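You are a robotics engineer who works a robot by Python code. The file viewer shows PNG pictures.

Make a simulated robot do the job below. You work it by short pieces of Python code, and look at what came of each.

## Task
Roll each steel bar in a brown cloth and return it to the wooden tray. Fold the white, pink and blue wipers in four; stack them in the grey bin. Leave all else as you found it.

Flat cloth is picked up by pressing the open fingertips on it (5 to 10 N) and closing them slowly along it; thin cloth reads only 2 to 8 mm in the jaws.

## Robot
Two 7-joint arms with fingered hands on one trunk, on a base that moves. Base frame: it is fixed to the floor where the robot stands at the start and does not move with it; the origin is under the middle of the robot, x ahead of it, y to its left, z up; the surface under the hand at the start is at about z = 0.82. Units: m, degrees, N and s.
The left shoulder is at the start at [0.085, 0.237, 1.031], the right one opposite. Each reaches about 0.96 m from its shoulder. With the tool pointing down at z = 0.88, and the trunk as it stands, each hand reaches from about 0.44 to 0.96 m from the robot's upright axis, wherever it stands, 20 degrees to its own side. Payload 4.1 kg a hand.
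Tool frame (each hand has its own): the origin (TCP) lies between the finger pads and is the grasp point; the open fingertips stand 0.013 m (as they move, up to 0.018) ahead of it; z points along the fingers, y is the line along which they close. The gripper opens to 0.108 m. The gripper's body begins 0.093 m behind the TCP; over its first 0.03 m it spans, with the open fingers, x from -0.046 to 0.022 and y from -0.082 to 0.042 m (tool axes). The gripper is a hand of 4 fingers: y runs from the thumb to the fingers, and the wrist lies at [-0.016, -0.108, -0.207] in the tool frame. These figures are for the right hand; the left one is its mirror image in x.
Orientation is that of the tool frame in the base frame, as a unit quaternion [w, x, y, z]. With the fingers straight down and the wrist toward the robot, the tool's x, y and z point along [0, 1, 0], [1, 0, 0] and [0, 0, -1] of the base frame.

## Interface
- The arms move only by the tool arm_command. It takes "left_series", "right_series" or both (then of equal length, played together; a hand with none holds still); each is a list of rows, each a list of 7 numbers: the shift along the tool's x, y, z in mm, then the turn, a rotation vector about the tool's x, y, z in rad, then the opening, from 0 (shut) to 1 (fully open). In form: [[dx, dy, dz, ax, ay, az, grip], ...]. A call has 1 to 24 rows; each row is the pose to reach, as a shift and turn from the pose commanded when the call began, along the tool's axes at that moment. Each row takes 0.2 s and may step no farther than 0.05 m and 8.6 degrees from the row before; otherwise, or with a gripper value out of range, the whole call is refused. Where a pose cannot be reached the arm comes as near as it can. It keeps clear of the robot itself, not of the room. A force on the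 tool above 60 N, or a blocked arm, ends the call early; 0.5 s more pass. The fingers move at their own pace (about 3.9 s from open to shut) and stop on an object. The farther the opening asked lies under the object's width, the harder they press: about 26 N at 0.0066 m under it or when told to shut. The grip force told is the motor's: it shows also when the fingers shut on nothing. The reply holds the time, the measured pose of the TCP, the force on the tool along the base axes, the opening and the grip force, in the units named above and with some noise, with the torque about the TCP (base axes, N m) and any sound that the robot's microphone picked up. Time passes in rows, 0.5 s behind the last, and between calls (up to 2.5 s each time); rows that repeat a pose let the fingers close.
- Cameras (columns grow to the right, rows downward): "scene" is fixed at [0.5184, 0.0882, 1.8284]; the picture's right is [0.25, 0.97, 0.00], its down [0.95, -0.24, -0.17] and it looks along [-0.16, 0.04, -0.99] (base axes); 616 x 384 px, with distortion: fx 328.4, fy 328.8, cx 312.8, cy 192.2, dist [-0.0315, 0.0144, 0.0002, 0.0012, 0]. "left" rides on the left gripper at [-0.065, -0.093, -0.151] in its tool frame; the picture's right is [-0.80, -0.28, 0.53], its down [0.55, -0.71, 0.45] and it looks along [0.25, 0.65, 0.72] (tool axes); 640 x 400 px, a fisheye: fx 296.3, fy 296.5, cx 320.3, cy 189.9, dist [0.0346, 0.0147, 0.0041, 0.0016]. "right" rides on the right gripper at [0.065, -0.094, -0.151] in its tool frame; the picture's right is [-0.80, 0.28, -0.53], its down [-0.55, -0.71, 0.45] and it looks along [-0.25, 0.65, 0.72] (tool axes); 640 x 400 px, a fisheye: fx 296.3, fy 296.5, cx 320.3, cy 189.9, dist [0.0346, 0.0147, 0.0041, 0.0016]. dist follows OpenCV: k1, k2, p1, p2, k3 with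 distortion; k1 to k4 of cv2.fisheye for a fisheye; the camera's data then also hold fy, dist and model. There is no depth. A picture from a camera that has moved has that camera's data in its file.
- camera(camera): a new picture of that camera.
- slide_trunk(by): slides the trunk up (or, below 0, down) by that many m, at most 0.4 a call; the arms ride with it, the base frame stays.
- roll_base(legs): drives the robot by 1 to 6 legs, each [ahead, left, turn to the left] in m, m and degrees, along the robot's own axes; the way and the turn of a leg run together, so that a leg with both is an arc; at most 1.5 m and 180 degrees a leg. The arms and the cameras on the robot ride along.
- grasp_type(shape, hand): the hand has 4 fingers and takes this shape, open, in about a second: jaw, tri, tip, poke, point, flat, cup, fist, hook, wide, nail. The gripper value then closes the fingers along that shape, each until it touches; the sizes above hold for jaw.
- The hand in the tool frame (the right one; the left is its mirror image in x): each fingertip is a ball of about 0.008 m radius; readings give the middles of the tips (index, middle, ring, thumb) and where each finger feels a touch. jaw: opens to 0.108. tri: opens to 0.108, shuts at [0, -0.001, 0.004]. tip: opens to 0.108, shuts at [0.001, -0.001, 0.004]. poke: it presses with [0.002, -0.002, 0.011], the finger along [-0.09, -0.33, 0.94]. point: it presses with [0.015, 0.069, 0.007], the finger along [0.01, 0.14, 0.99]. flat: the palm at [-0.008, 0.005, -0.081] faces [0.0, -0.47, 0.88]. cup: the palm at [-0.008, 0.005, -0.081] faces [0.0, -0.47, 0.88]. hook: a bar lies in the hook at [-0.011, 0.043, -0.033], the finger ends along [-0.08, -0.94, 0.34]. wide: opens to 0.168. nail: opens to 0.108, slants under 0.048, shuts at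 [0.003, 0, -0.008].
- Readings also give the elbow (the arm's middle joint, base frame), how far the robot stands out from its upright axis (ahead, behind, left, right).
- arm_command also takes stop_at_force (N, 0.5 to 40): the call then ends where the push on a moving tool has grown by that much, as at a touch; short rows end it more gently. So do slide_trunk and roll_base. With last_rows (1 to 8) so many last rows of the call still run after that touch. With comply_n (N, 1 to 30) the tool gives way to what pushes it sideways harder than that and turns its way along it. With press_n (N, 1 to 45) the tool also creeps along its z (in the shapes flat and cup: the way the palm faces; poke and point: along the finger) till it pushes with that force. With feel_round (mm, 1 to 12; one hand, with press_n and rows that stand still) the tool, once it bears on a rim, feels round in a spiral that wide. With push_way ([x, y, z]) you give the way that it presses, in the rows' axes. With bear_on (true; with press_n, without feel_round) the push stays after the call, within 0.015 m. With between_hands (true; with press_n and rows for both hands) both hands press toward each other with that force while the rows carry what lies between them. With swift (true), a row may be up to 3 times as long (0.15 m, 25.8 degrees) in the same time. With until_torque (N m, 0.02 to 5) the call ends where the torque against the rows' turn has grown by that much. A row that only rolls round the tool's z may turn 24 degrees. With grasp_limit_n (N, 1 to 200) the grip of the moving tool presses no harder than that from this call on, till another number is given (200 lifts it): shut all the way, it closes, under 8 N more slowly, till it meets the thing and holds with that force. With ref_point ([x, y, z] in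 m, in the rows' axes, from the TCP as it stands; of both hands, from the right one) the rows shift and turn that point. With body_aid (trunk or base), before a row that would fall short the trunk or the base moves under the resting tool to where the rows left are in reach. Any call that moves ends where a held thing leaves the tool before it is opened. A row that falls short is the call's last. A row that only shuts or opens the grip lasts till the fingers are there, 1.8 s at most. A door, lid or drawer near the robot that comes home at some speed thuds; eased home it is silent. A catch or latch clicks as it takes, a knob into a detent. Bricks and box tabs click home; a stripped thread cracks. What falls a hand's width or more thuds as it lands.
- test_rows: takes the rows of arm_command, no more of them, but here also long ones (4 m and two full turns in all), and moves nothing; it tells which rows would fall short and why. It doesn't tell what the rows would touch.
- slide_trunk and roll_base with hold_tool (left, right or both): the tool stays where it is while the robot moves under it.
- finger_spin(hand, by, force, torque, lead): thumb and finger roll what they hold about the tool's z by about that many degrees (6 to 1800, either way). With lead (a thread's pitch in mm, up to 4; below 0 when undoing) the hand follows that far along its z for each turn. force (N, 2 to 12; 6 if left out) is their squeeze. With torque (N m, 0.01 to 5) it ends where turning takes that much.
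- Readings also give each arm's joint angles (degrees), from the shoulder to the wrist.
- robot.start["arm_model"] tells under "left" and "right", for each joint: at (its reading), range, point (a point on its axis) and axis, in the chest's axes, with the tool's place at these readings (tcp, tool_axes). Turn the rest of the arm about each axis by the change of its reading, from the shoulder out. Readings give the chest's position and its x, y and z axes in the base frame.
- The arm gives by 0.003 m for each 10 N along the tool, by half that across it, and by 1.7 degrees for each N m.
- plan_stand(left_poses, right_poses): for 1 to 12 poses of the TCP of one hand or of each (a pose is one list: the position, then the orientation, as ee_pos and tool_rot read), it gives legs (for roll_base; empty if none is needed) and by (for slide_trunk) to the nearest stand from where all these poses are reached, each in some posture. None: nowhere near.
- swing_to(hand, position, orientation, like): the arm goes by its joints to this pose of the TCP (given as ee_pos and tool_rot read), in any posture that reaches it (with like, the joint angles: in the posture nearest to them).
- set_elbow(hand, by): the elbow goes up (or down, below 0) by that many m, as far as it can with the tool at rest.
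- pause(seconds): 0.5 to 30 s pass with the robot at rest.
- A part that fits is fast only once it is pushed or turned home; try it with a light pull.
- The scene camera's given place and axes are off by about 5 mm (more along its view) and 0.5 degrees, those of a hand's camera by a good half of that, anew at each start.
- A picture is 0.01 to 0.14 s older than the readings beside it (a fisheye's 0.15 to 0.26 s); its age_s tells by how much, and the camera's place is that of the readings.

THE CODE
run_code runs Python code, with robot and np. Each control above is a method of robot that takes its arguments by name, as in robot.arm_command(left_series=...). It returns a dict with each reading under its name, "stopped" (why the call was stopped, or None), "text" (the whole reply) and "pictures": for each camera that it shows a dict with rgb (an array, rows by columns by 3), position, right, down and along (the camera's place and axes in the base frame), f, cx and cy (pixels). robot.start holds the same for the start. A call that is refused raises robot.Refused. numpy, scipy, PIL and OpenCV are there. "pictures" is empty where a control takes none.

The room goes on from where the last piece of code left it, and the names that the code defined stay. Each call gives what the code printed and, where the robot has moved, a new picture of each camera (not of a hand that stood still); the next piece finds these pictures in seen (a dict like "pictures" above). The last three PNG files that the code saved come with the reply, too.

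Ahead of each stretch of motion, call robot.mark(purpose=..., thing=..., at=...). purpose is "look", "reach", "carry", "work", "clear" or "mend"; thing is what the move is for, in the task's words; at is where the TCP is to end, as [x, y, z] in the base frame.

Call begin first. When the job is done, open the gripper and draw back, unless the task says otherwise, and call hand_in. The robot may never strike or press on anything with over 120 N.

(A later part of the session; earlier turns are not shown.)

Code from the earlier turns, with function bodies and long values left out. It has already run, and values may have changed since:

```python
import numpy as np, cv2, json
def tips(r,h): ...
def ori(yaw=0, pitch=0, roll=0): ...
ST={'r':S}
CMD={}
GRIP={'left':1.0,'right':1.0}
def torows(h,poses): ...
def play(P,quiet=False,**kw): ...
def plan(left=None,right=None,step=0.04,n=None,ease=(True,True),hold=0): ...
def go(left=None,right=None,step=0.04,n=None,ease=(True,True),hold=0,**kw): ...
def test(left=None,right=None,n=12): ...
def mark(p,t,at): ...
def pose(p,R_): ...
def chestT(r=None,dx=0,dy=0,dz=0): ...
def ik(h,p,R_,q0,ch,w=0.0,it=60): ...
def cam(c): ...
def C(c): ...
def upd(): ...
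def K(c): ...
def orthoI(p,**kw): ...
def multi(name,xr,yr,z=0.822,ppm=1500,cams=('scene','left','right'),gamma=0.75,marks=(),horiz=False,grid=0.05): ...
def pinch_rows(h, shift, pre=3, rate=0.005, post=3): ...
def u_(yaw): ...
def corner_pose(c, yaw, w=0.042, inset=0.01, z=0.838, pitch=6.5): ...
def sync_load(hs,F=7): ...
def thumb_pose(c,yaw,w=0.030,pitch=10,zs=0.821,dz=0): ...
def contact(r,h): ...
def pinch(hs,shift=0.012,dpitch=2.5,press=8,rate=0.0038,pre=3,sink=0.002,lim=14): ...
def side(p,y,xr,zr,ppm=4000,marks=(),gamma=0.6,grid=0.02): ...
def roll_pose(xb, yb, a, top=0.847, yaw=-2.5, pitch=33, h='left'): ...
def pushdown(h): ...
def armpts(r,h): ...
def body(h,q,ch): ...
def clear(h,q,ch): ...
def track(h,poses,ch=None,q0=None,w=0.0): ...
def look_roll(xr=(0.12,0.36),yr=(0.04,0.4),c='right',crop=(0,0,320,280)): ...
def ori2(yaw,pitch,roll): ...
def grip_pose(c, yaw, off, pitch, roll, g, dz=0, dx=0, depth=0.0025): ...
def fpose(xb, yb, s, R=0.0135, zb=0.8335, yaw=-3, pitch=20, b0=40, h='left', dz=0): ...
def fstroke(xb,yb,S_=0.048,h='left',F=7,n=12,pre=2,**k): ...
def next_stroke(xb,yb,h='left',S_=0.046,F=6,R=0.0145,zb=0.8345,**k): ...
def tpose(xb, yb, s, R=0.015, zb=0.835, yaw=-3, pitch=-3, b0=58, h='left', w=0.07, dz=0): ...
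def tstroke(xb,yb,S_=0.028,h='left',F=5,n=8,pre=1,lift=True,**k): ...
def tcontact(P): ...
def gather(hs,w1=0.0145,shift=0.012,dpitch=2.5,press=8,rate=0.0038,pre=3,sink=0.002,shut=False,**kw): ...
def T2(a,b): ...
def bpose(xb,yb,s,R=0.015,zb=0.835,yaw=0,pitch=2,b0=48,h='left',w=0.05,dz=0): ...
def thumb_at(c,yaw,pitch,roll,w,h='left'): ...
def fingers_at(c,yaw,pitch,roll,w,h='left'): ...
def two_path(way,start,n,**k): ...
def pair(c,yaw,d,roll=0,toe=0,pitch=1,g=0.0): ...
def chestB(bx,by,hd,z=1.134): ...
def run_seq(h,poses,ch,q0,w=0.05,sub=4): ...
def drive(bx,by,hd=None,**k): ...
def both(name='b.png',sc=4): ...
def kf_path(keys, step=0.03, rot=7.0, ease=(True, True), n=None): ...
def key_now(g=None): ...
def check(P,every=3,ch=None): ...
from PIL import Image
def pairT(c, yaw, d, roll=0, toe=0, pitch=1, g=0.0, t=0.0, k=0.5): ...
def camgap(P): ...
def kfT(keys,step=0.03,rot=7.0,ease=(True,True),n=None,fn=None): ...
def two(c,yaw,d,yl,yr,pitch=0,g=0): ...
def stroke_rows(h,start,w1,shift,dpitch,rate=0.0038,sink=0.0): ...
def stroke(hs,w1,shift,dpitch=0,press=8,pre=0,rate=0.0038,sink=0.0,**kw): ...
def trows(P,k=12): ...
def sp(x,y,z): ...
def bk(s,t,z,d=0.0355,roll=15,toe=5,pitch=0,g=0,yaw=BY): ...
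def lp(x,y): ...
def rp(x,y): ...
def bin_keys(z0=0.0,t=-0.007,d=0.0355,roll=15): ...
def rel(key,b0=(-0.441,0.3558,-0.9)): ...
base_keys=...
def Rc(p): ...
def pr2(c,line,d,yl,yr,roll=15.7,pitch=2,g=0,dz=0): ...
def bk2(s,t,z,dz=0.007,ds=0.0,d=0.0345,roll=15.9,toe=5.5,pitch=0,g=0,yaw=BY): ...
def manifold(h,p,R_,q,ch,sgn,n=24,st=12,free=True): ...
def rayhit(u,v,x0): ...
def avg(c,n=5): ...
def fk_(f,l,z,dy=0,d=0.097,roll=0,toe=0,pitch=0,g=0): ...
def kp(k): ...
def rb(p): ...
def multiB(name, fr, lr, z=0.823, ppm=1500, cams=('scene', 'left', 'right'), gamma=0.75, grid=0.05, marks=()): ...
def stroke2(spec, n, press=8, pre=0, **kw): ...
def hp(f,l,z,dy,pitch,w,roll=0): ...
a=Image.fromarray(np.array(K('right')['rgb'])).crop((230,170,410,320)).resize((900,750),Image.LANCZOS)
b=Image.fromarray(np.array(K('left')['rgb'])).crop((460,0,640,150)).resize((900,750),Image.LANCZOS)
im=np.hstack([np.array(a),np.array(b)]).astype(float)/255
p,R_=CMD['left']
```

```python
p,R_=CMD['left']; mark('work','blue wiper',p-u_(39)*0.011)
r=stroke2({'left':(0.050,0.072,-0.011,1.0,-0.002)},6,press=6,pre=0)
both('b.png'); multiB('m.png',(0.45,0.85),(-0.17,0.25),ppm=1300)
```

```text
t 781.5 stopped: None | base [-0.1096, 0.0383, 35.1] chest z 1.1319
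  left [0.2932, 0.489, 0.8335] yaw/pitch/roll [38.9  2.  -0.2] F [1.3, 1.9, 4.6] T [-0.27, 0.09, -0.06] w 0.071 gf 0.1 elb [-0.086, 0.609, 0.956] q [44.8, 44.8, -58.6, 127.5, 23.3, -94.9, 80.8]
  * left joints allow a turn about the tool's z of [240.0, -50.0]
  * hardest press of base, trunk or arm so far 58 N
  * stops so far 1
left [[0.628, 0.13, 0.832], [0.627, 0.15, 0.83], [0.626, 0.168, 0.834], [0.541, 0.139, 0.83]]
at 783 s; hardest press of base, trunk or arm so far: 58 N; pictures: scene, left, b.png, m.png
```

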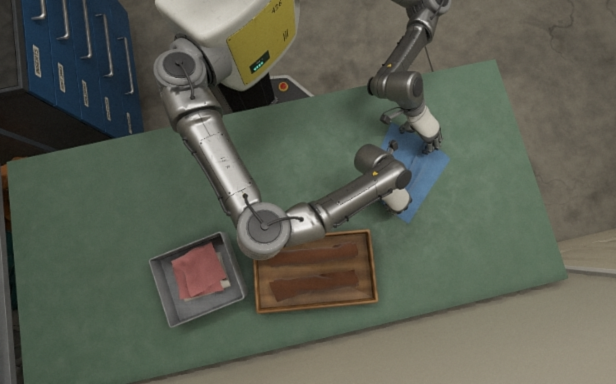

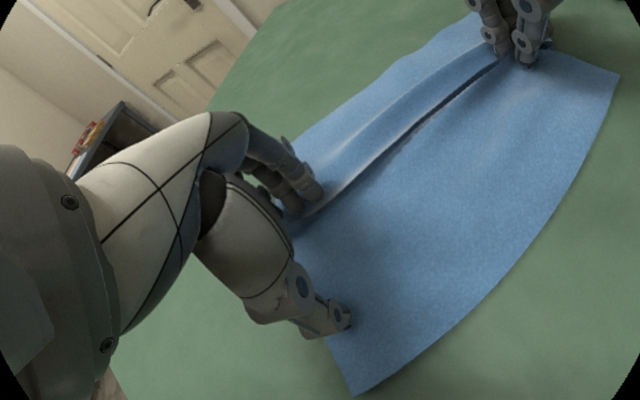

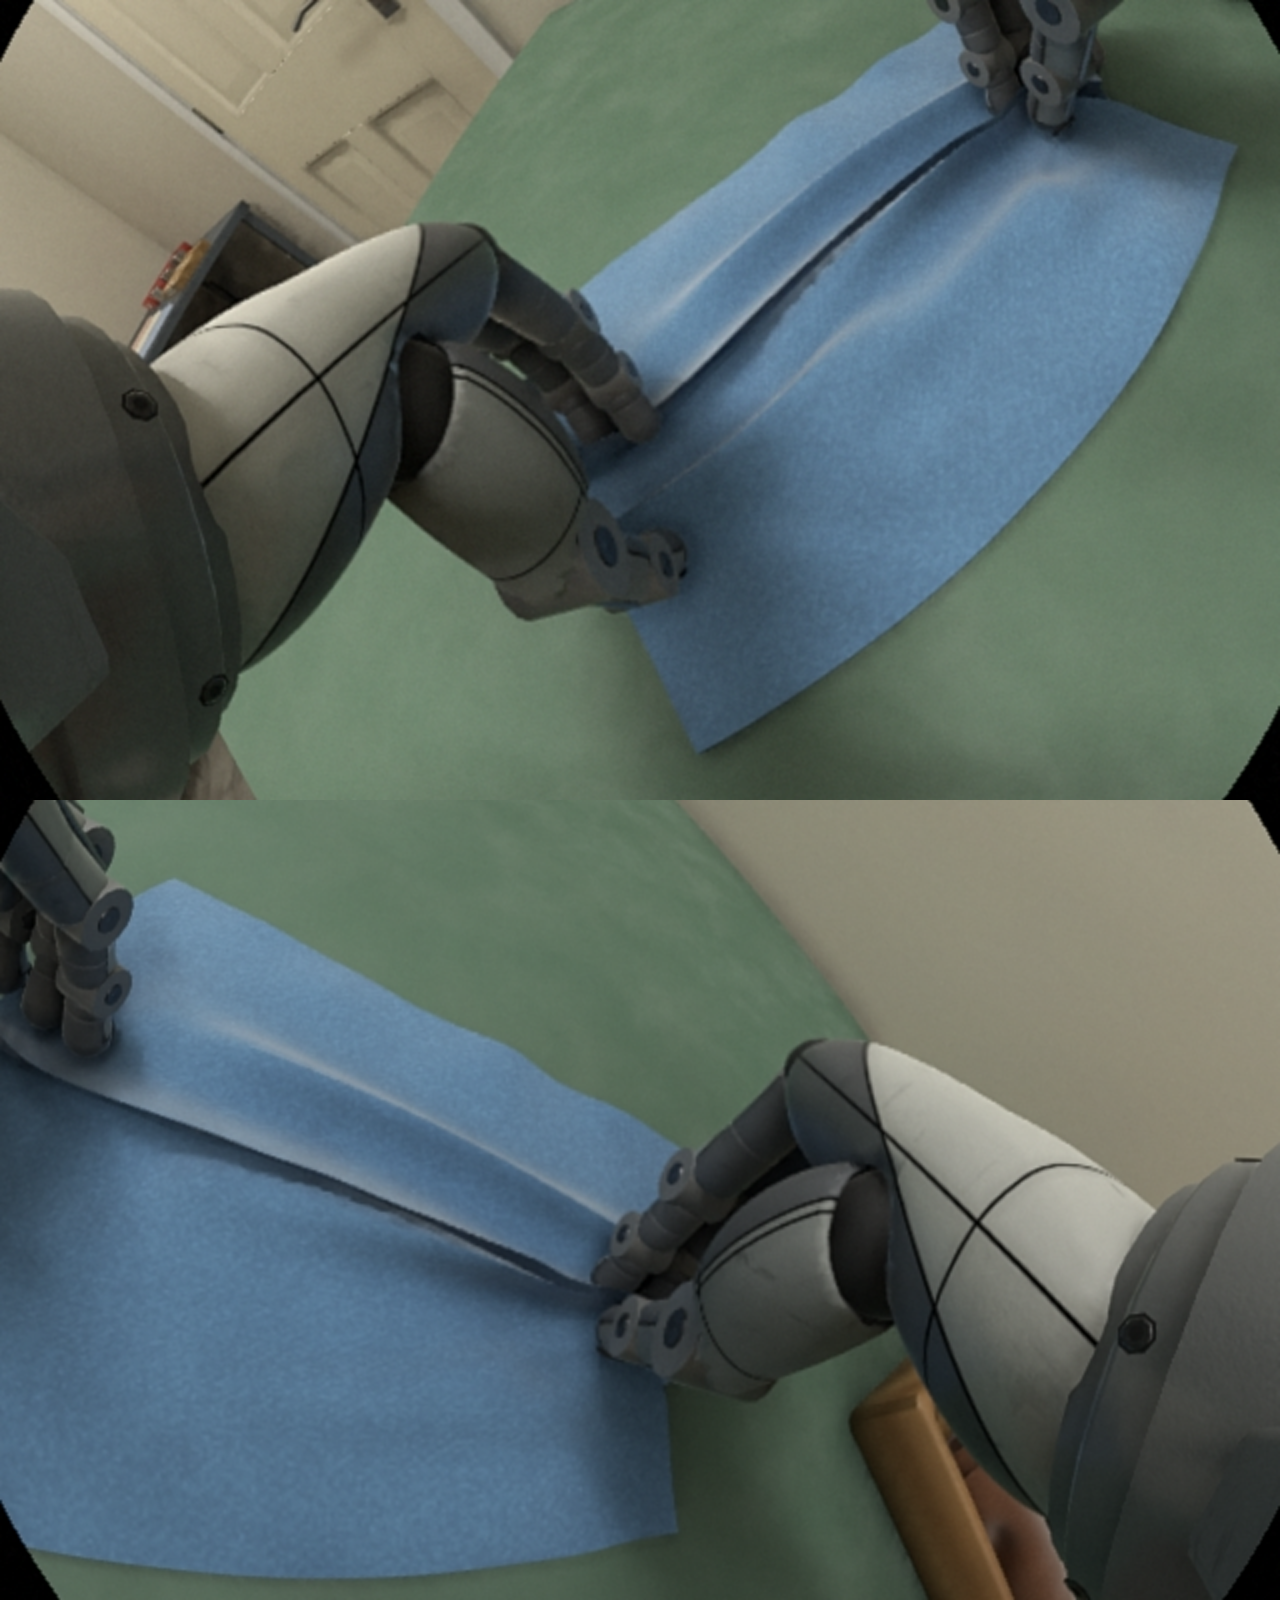

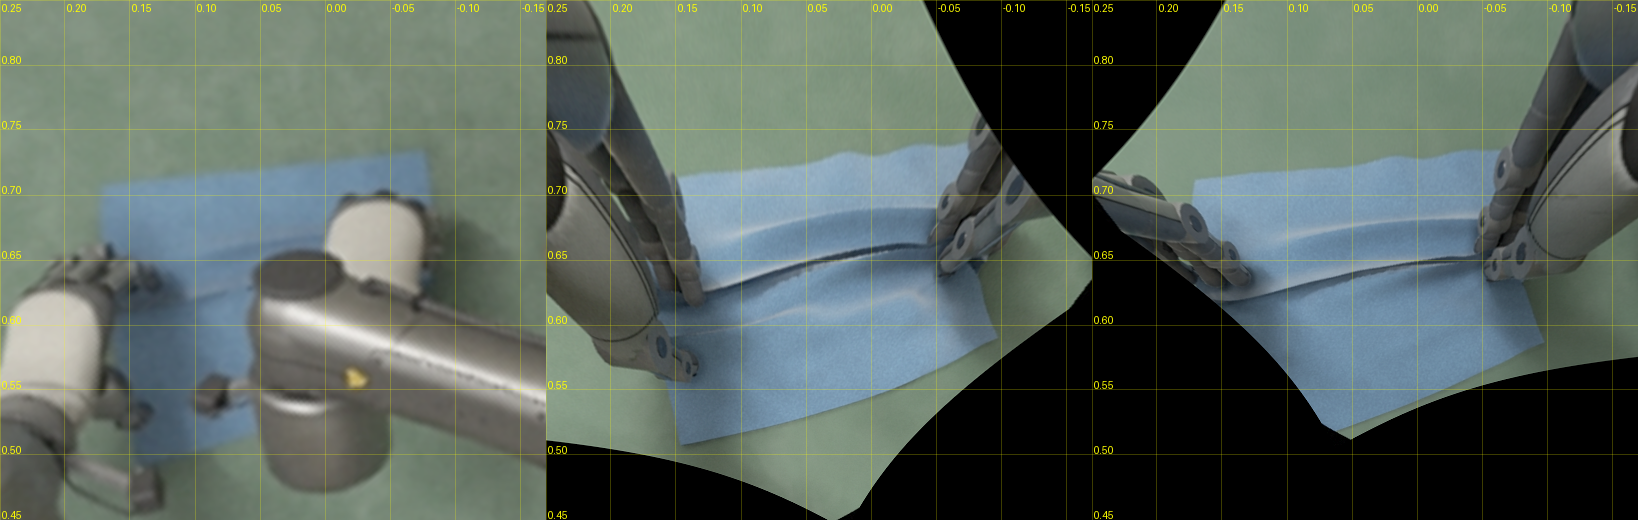

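```python
r=robot.camera(camera='left'); print(r['text'])
both('b.png'); multiB('m.png',(0.45,0.85),(-0.17,0.25),ppm=1300)
```

```text
taken
at 783 s; hardest press of base, trunk or arm so far: 58 N; pictures: b.png, m.png
```

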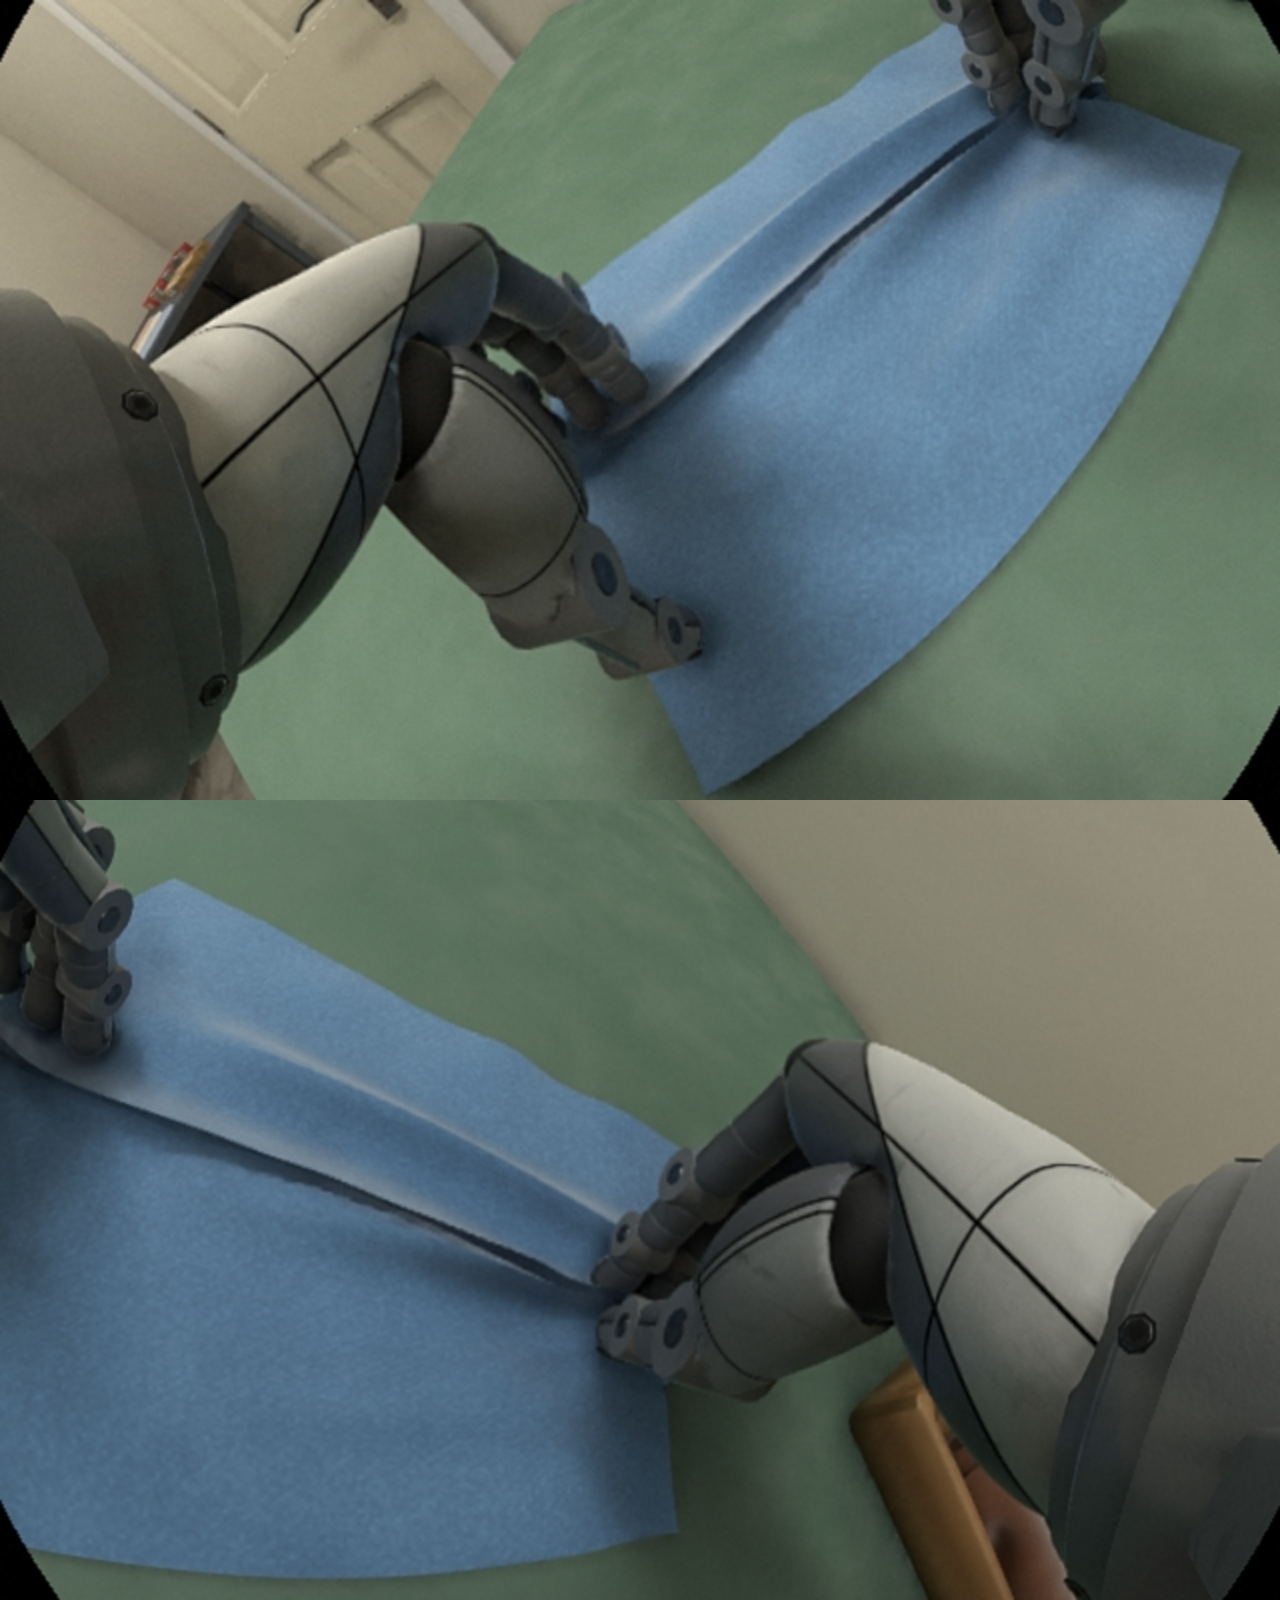

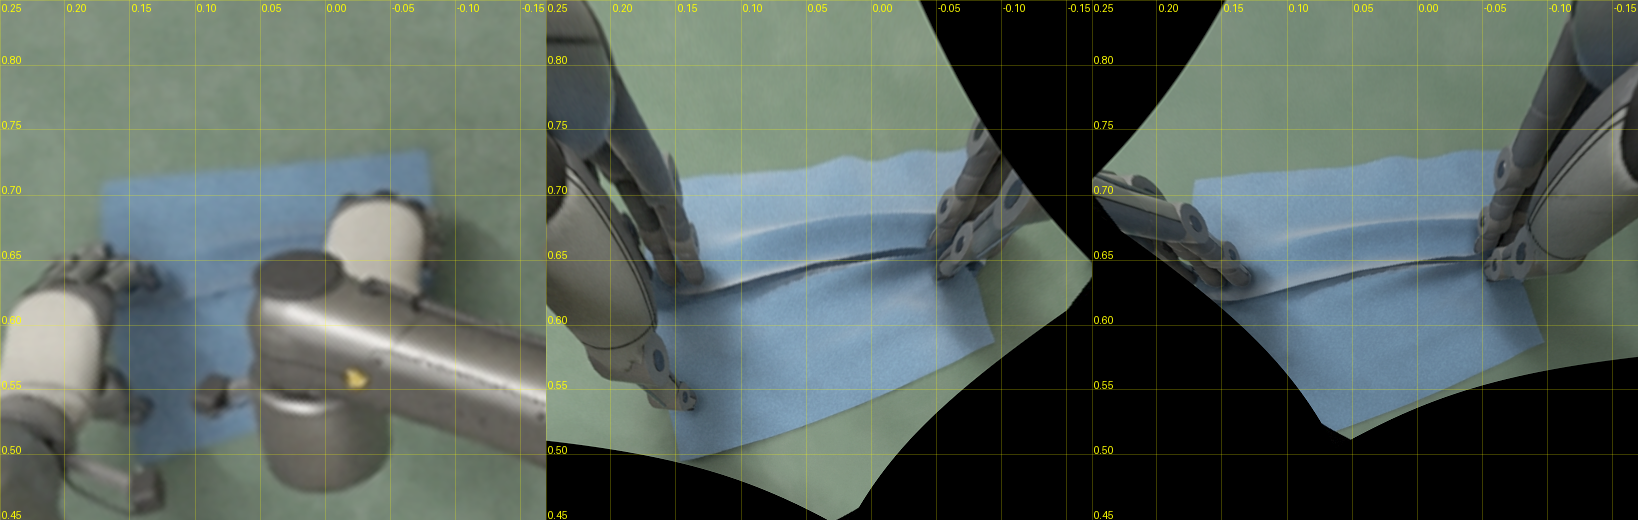

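```python
p,R_=CMD['left']; u=u_(39); p0=np.array([p[0],p[1],0])
mark('work','blue wiper',p0+u*0.022+[0,0,0.834])
rows=[(p0+[0,0,0.8362],ori(39,-1.5),0.072/0.108),
      (p0+u*0.003+[0,0,0.838],ori(39,-4),0.066/0.108),
      (p0+u*0.0065+[0,0,0.838],ori(39,-4.5),0.059/0.108),
      (p0+u*0.010+[0,0,0.8378],ori(39,-4.5),0.052/0.108),
      (p0+u*0.0135+[0,0,0.8372],ori(39,-4),0.046/0.108),
      (p0+u*0.0135+[0,0,0.8358],ori(39,-1.5),0.046/0.108),
      (p0+u*0.0135+[0,0,0.834],ori(39,1.0),0.046/0.108)]
r=play({'left':rows}); print([rb(t).tolist() for t in tips(r,'left')])
r=stroke2({'left':(0.046,0.024,0.005,0.0,0.0005)},6,press=8,pre=2)
```

```text
t 784.8 stopped: None | base [-0.1096, 0.0383, 35.1] chest z 1.1319
  left [0.304, 0.4976, 0.8337] yaw/pitch/roll [39.1  1.2 -0.1] F [-1.0, 0.9, -0.5] T [-0.16, -0.26, -0.08] w 0.047 gf 0.0 elb [-0.079, 0.608, 0.958] q [45.7, 44.1, -57.8, 124.8, 25.0, -94.1, 79.3]
  * left joints allow a turn about the tool's z of [250.0, -50.0]
  * hardest press of base, trunk or arm so far 58 N
  * stops so far 1
[[0.633, 0.131, 0.83], [0.632, 0.15, 0.831], [0.631, 0.168, 0.834], [0.57, 0.139, 0.83]]
t 789.3 stopped: None | base [-0.1095, 0.0383, 35.1] chest z 1.132
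  left [0.3079, 0.5002, 0.8333] yaw/pitch/roll [39.1  1.4 -0.1] F [2.0, 1.1, 12.5] T [-0.16, 0.1, -0.07] w 0.0247 gf 0.0 elb [-0.078, 0.608, 0.958] q [45.7, 43.9, -57.5, 123.9, 24.9, -93.4, 78.8]
  * left joints allow a turn about the tool's z of [250.0, -30.0]
  * hardest press of base, trunk or arm so far 58 N
  * stops so far 1
left [[0.629, 0.131, 0.828], [0.628, 0.149, 0.829], [0.625, 0.167, 0.833], [0.588, 0.137, 0.83]]
at 790 s; hardest press of base, trunk or arm so far: 58 N; pictures: scene, left
```

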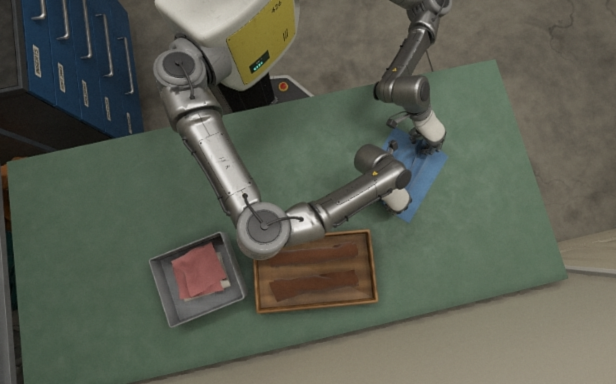

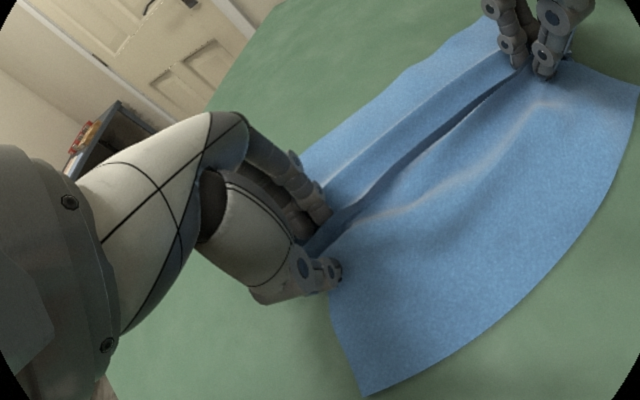

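```python
both('b.png'); multiB('m.png',(0.45,0.85),(-0.17,0.25),ppm=1300)
```

```text
at 790 s; hardest press of base, trunk or arm so far: 58 N; pictures: b.png, m.png
```

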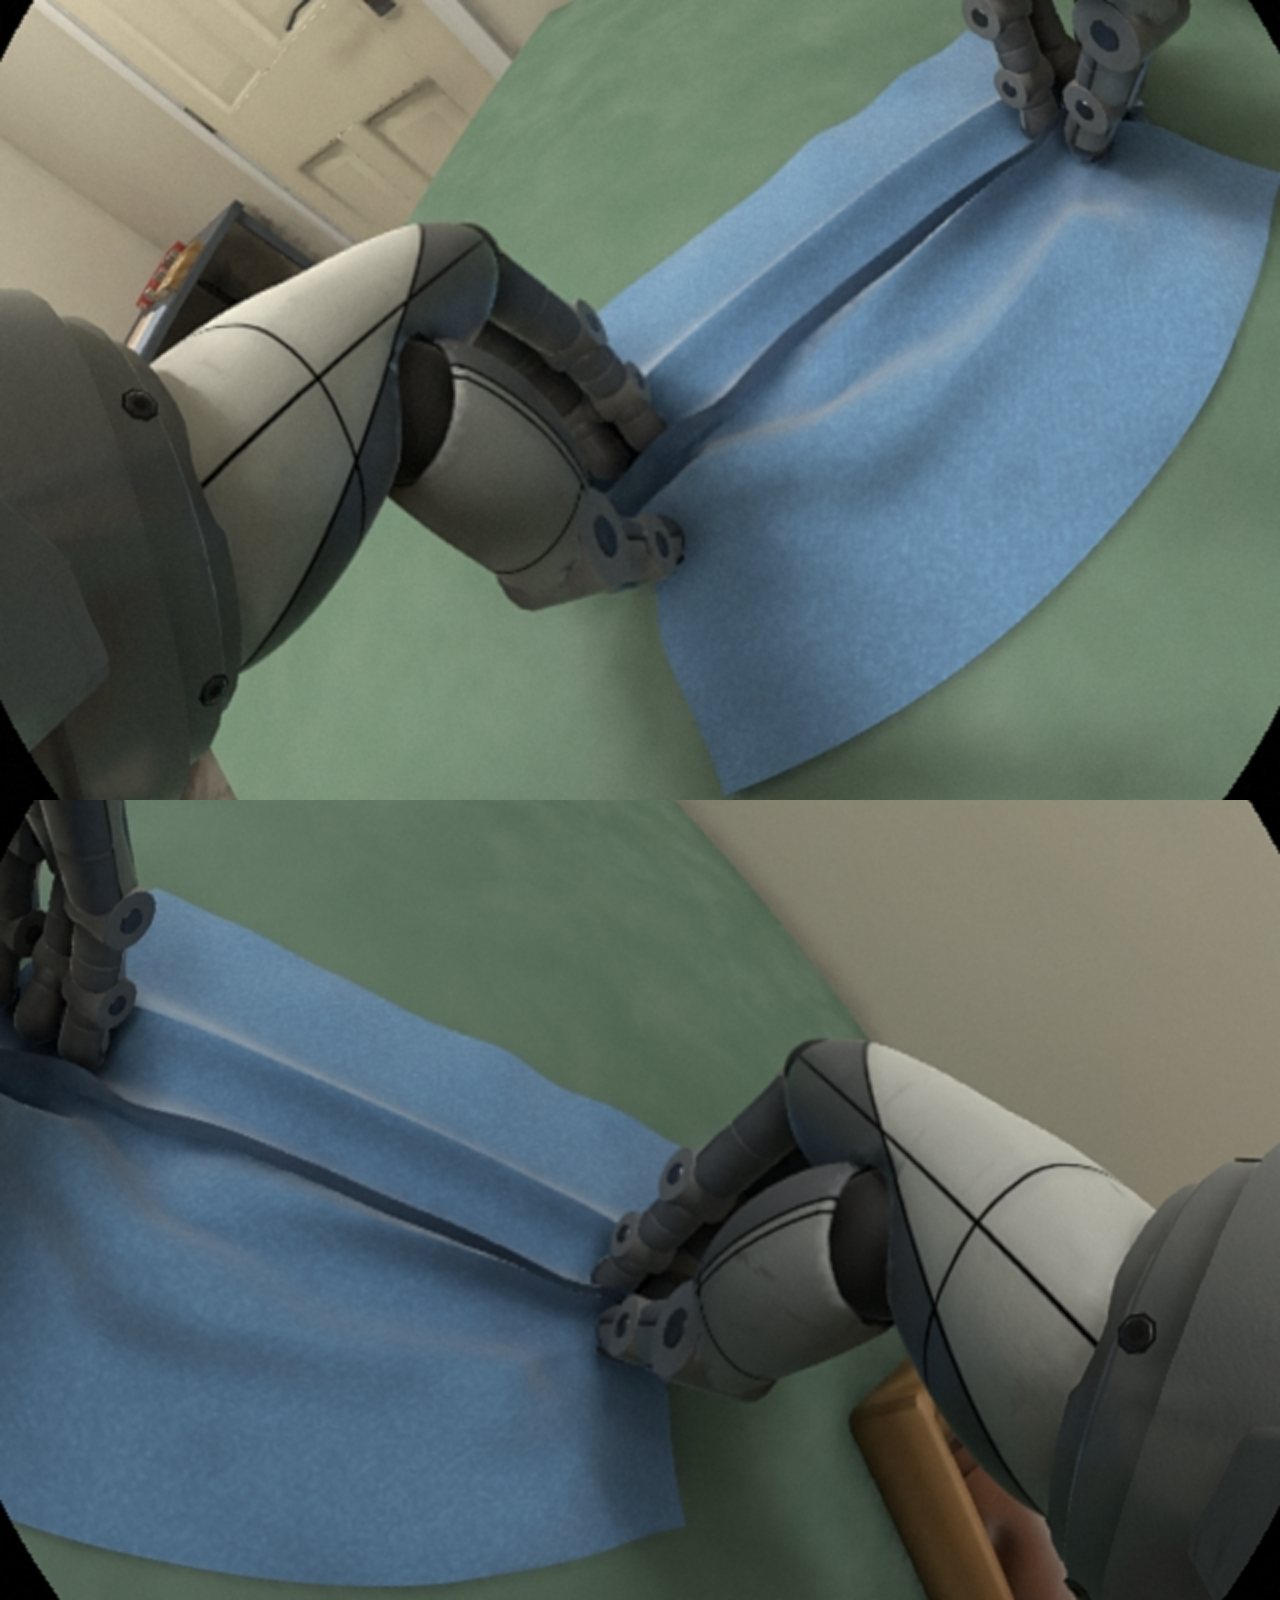

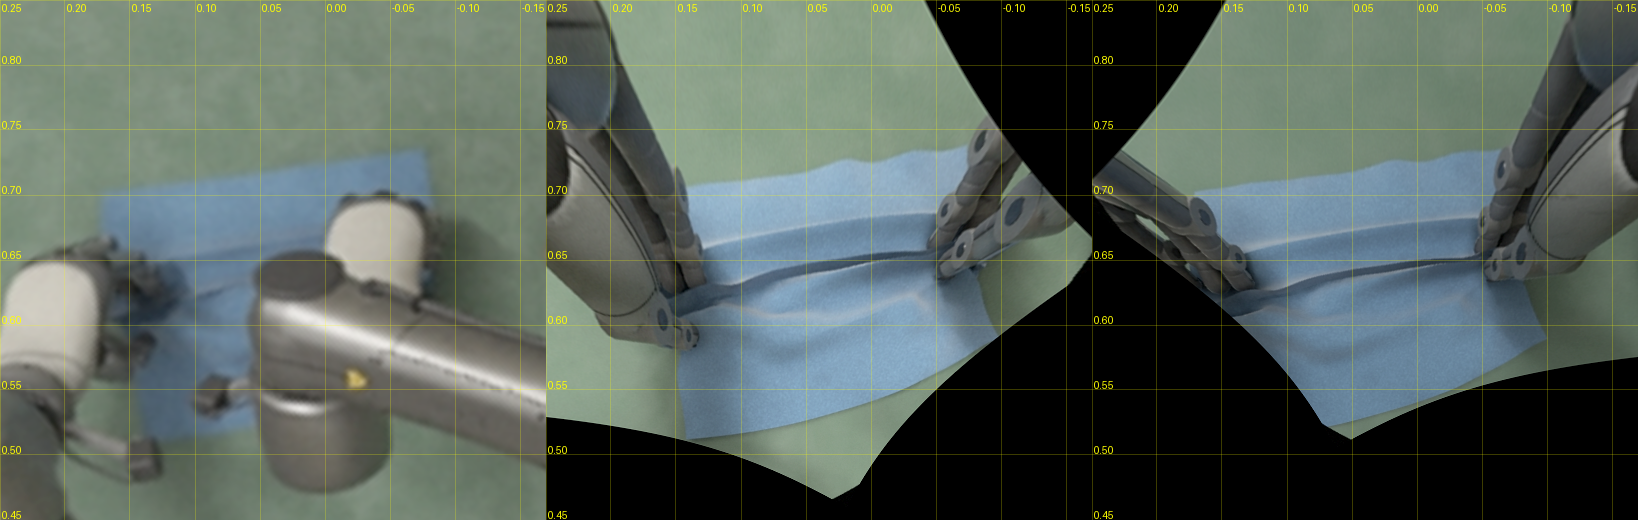

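```python
r=gather(['left'],w1=0.0145,shift=0.004,dpitch=0.3,press=7,pre=0,sink=0.0,shut=True,grasp_limit_n=14)
```

```text
t 791.6 stopped: None | base [-0.1096, 0.0383, 35.1] chest z 1.132
  left [0.3104, 0.5031, 0.832] yaw/pitch/roll [38.9  2.   0.2] F [-0.4, 0.0, 8.8] T [-0.1, -0.13, -0.07] w 0.0115 gf 13.6 elb [-0.077, 0.607, 0.957] q [45.7, 43.8, -57.7, 123.3, 24.1, -92.9, 78.5]
  * left_mean force [-0.87, -0.19, 8.01]
  * right_mean force [-0.67, -0.18, 6.0]
  * left joints allow a turn about the tool's z of [250.0, -30.0]
  * hardest press of base, trunk or arm so far 58 N
  * stops so far 1
left [[-0.0082, 0.0099, 0.0032], [0.0095, 0.012, 0.0032], [0.0284, 0.0094, 0.001], [-0.0016, -0.0062, -0.0002]] tips z [0.8291 0.8292 0.8314 0.832 ]
at 792 s; hardest press of base, trunk or arm so far: 58 N; pictures: scene, left
```

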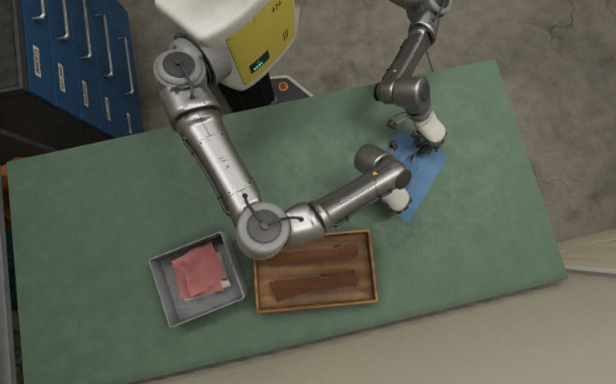

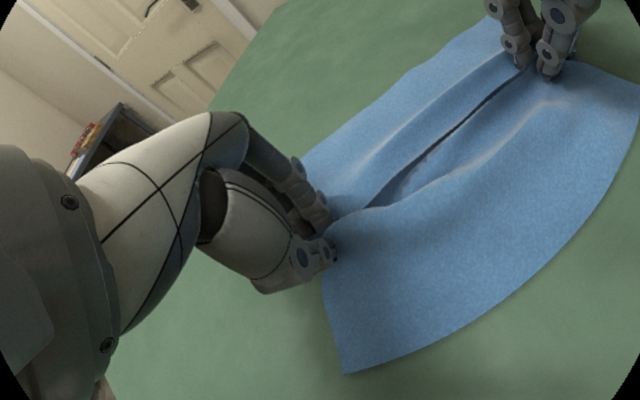

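```python
both('b.png'); multiB('m.png',(0.45,0.85),(-0.17,0.25),ppm=1300); print(key_now(0), rb(CMD['left'][0]), rb(CMD['right'][0])); print([np.round(rel(k),3).tolist() for k in base_keys])
```

```text
[np.float64(0.3822), np.float64(0.43365), np.float64(0.83175), np.float64(45.95315158140685), np.float64(0.09989265488513156), np.float64(-0.08219313625502211), np.float64(-3.794476905134877), np.float64(1.5653126650682336), 0] [0.611 0.139 0.83 ] [ 0.649 -0.057  0.833]
[[0.377, 0.434, 0.975, -2.0, 0.108, 0.0, 0.0, 0.0, 0.0], [0.306, 0.515, 0.968, -40.0, 0.108, 0.0, 0.0, 0.0, 0.0], [0.313, 0.511, 0.94, -44.0, 0.108, 0.0, 0.0, -2.0, 0.0], [0.36, 0.465, 0.885, -44.0, 0.108, 0.0, 0.0, -10.0, 0.0], [0.401, 0.427, 0.86, -44.0, 0.108, 0.0, 0.0, -17.0, 0.0], [0.434, 0.395, 0.85, -44.0, 0.108, 0.0, 0.0, -22.0, 0.0]]
at 792 s; hardest press of base, trunk or arm so far: 58 N; pictures: b.png, m.png
```

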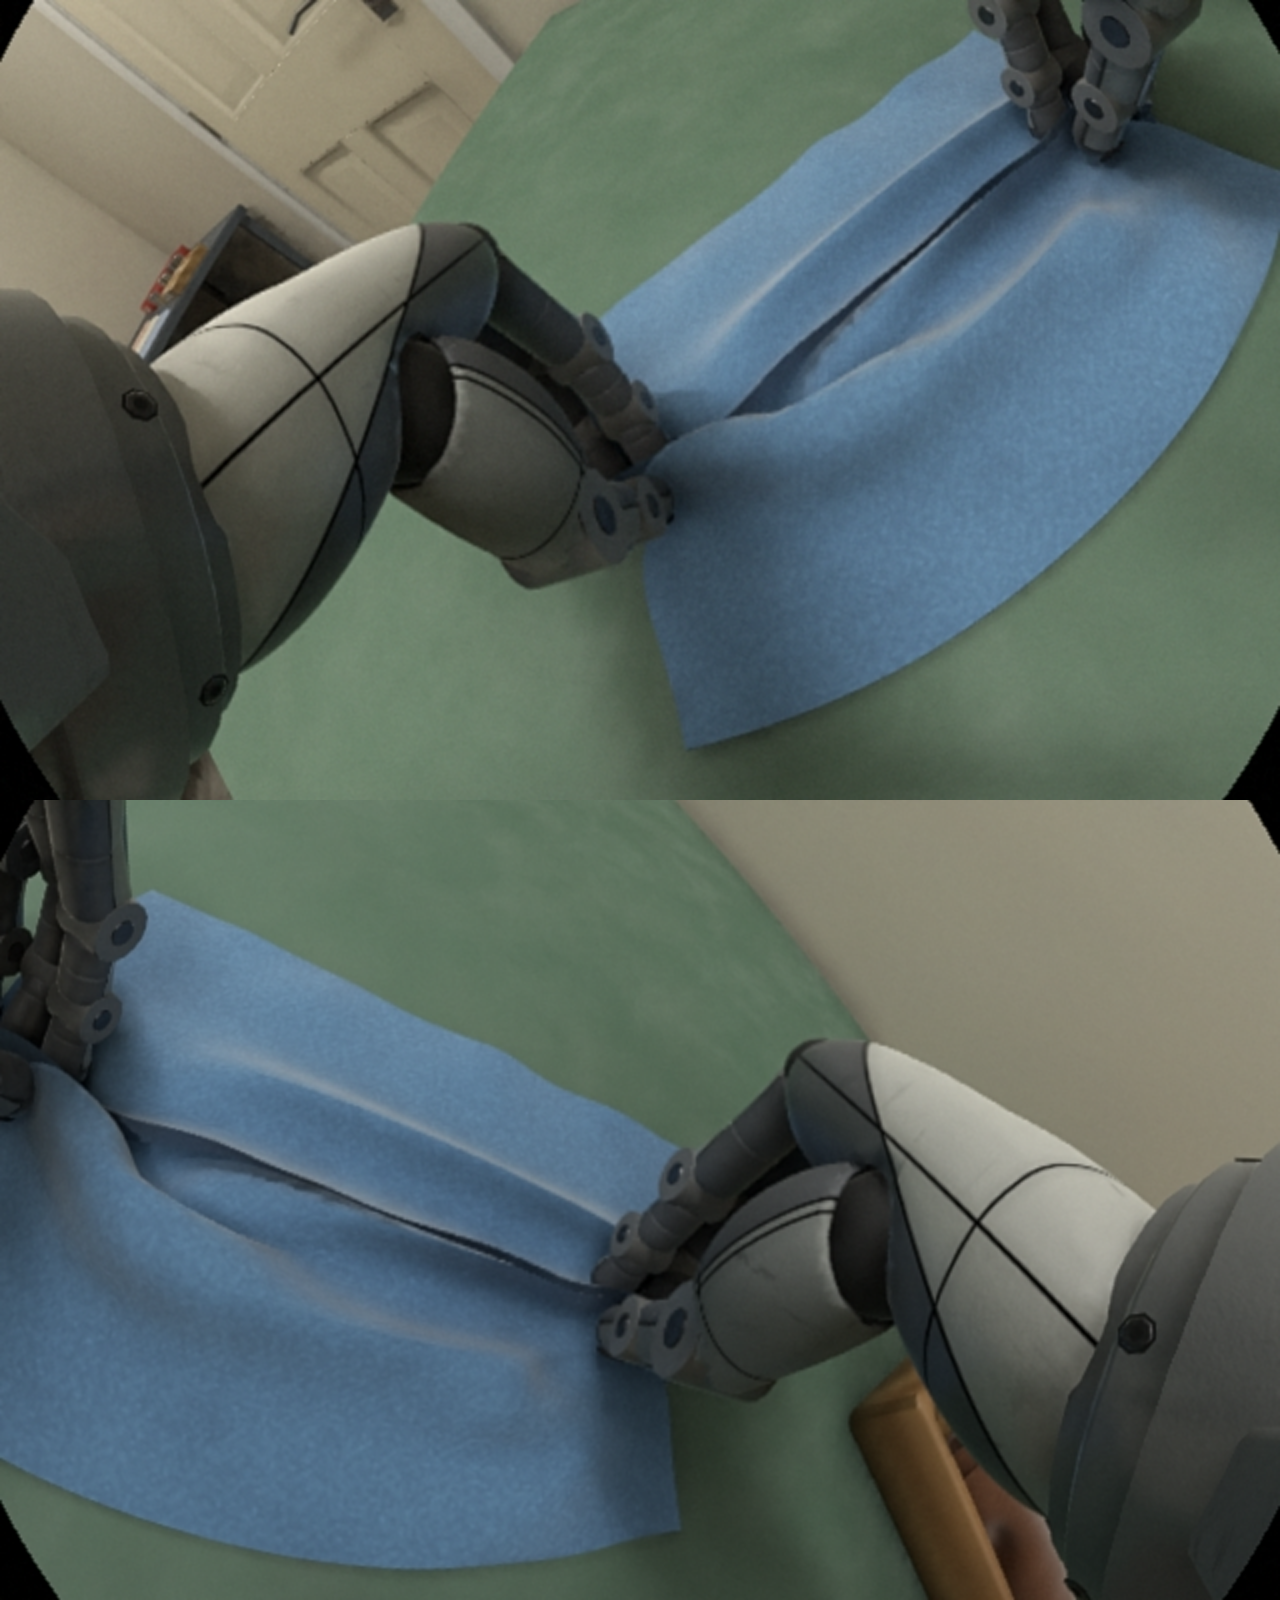

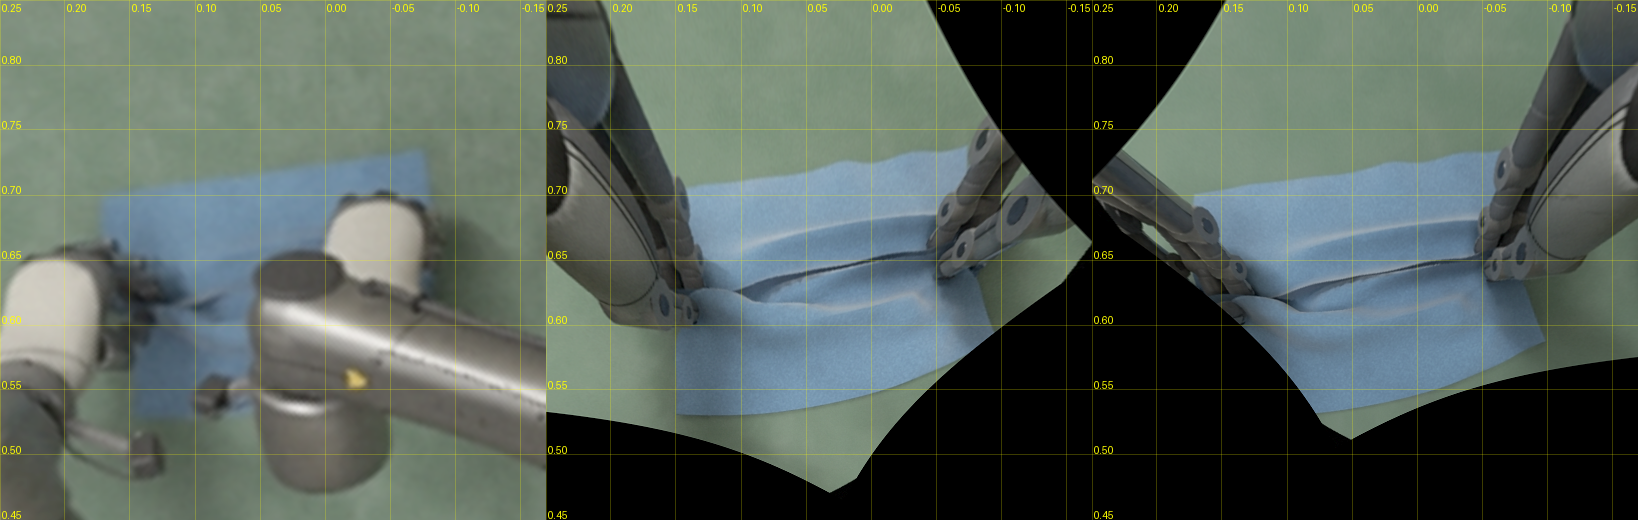

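```python
k1=[0.382,0.434,0.86,42,0.099,0,-3,1,0]; k2=[0.381,0.434,0.915,30,0.098,0,-2,0,0]
A=kp(k1);B=kp(k2)
A=((A[0][0],ori(40,1),0),(A[1][0],ori(34,1),0))
P=plan(left=[A[0],B[0]],right=[A[1],B[1]],step=0.018)
print(len(P['left']),camgap(P))
mark('carry','blue wiper',B[1][0])
r=play(P)
```

```text
7 0.05823641343883897
t 793.5 stopped: None | base [-0.1096, 0.0383, 35.1] chest z 1.1329
  left [0.3325, 0.5196, 0.9128] yaw/pitch/roll [32.1 -0.2 -0.1] F [-0.6, 1.9, 0.6] T [-0.29, -0.09, -0.22] w 0.0055 gf 13.7 elb [-0.056, 0.625, 1.01] q [53.8, 46.3, -50.4, 122.2, 39.2, -93.1, 69.5]
  right [0.4304, 0.3489, 0.914] yaw/pitch/roll [27.9 -0.1 -0.2] F [0.0, -0.8, -0.7] T [0.22, 0.15, 0.17] w 0.0 gf 14.1 elb [0.469, -0.009, 1.222] q [93.3, 45.1, -85.1, 103.2, -119.2, 76.8, -89.2]
  * left joints allow a turn about the tool's z of [240.0, -40.0]
  * right joints allow a turn about the tool's z of [290.0, -50.0]
  * hardest press of base, trunk or arm so far 58 N
  * stops so far 1
at 794 s; hardest press of base, trunk or arm so far: 58 N; pictures: scene, right, left
```

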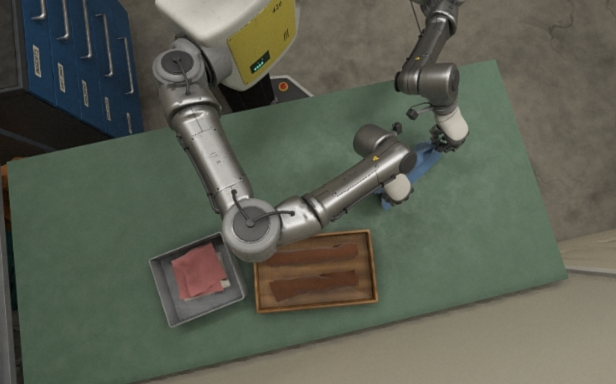

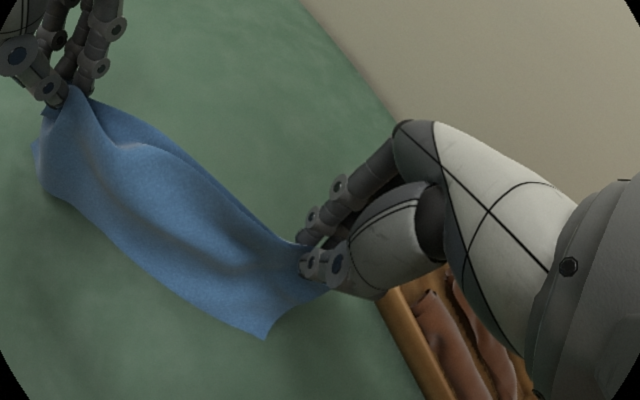

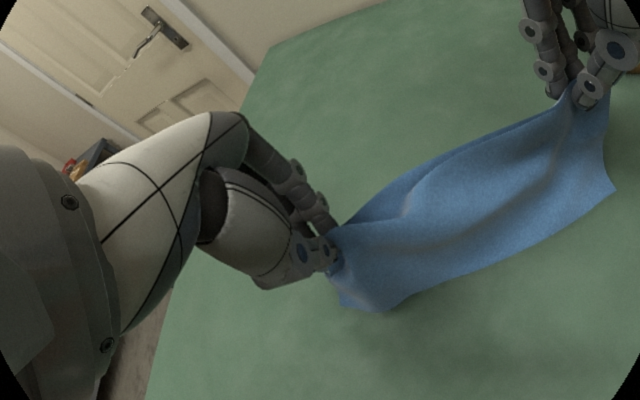

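```python
both('b.png')
```

```text
at 794 s; hardest press of base, trunk or arm so far: 58 N; pictures: b.png
```

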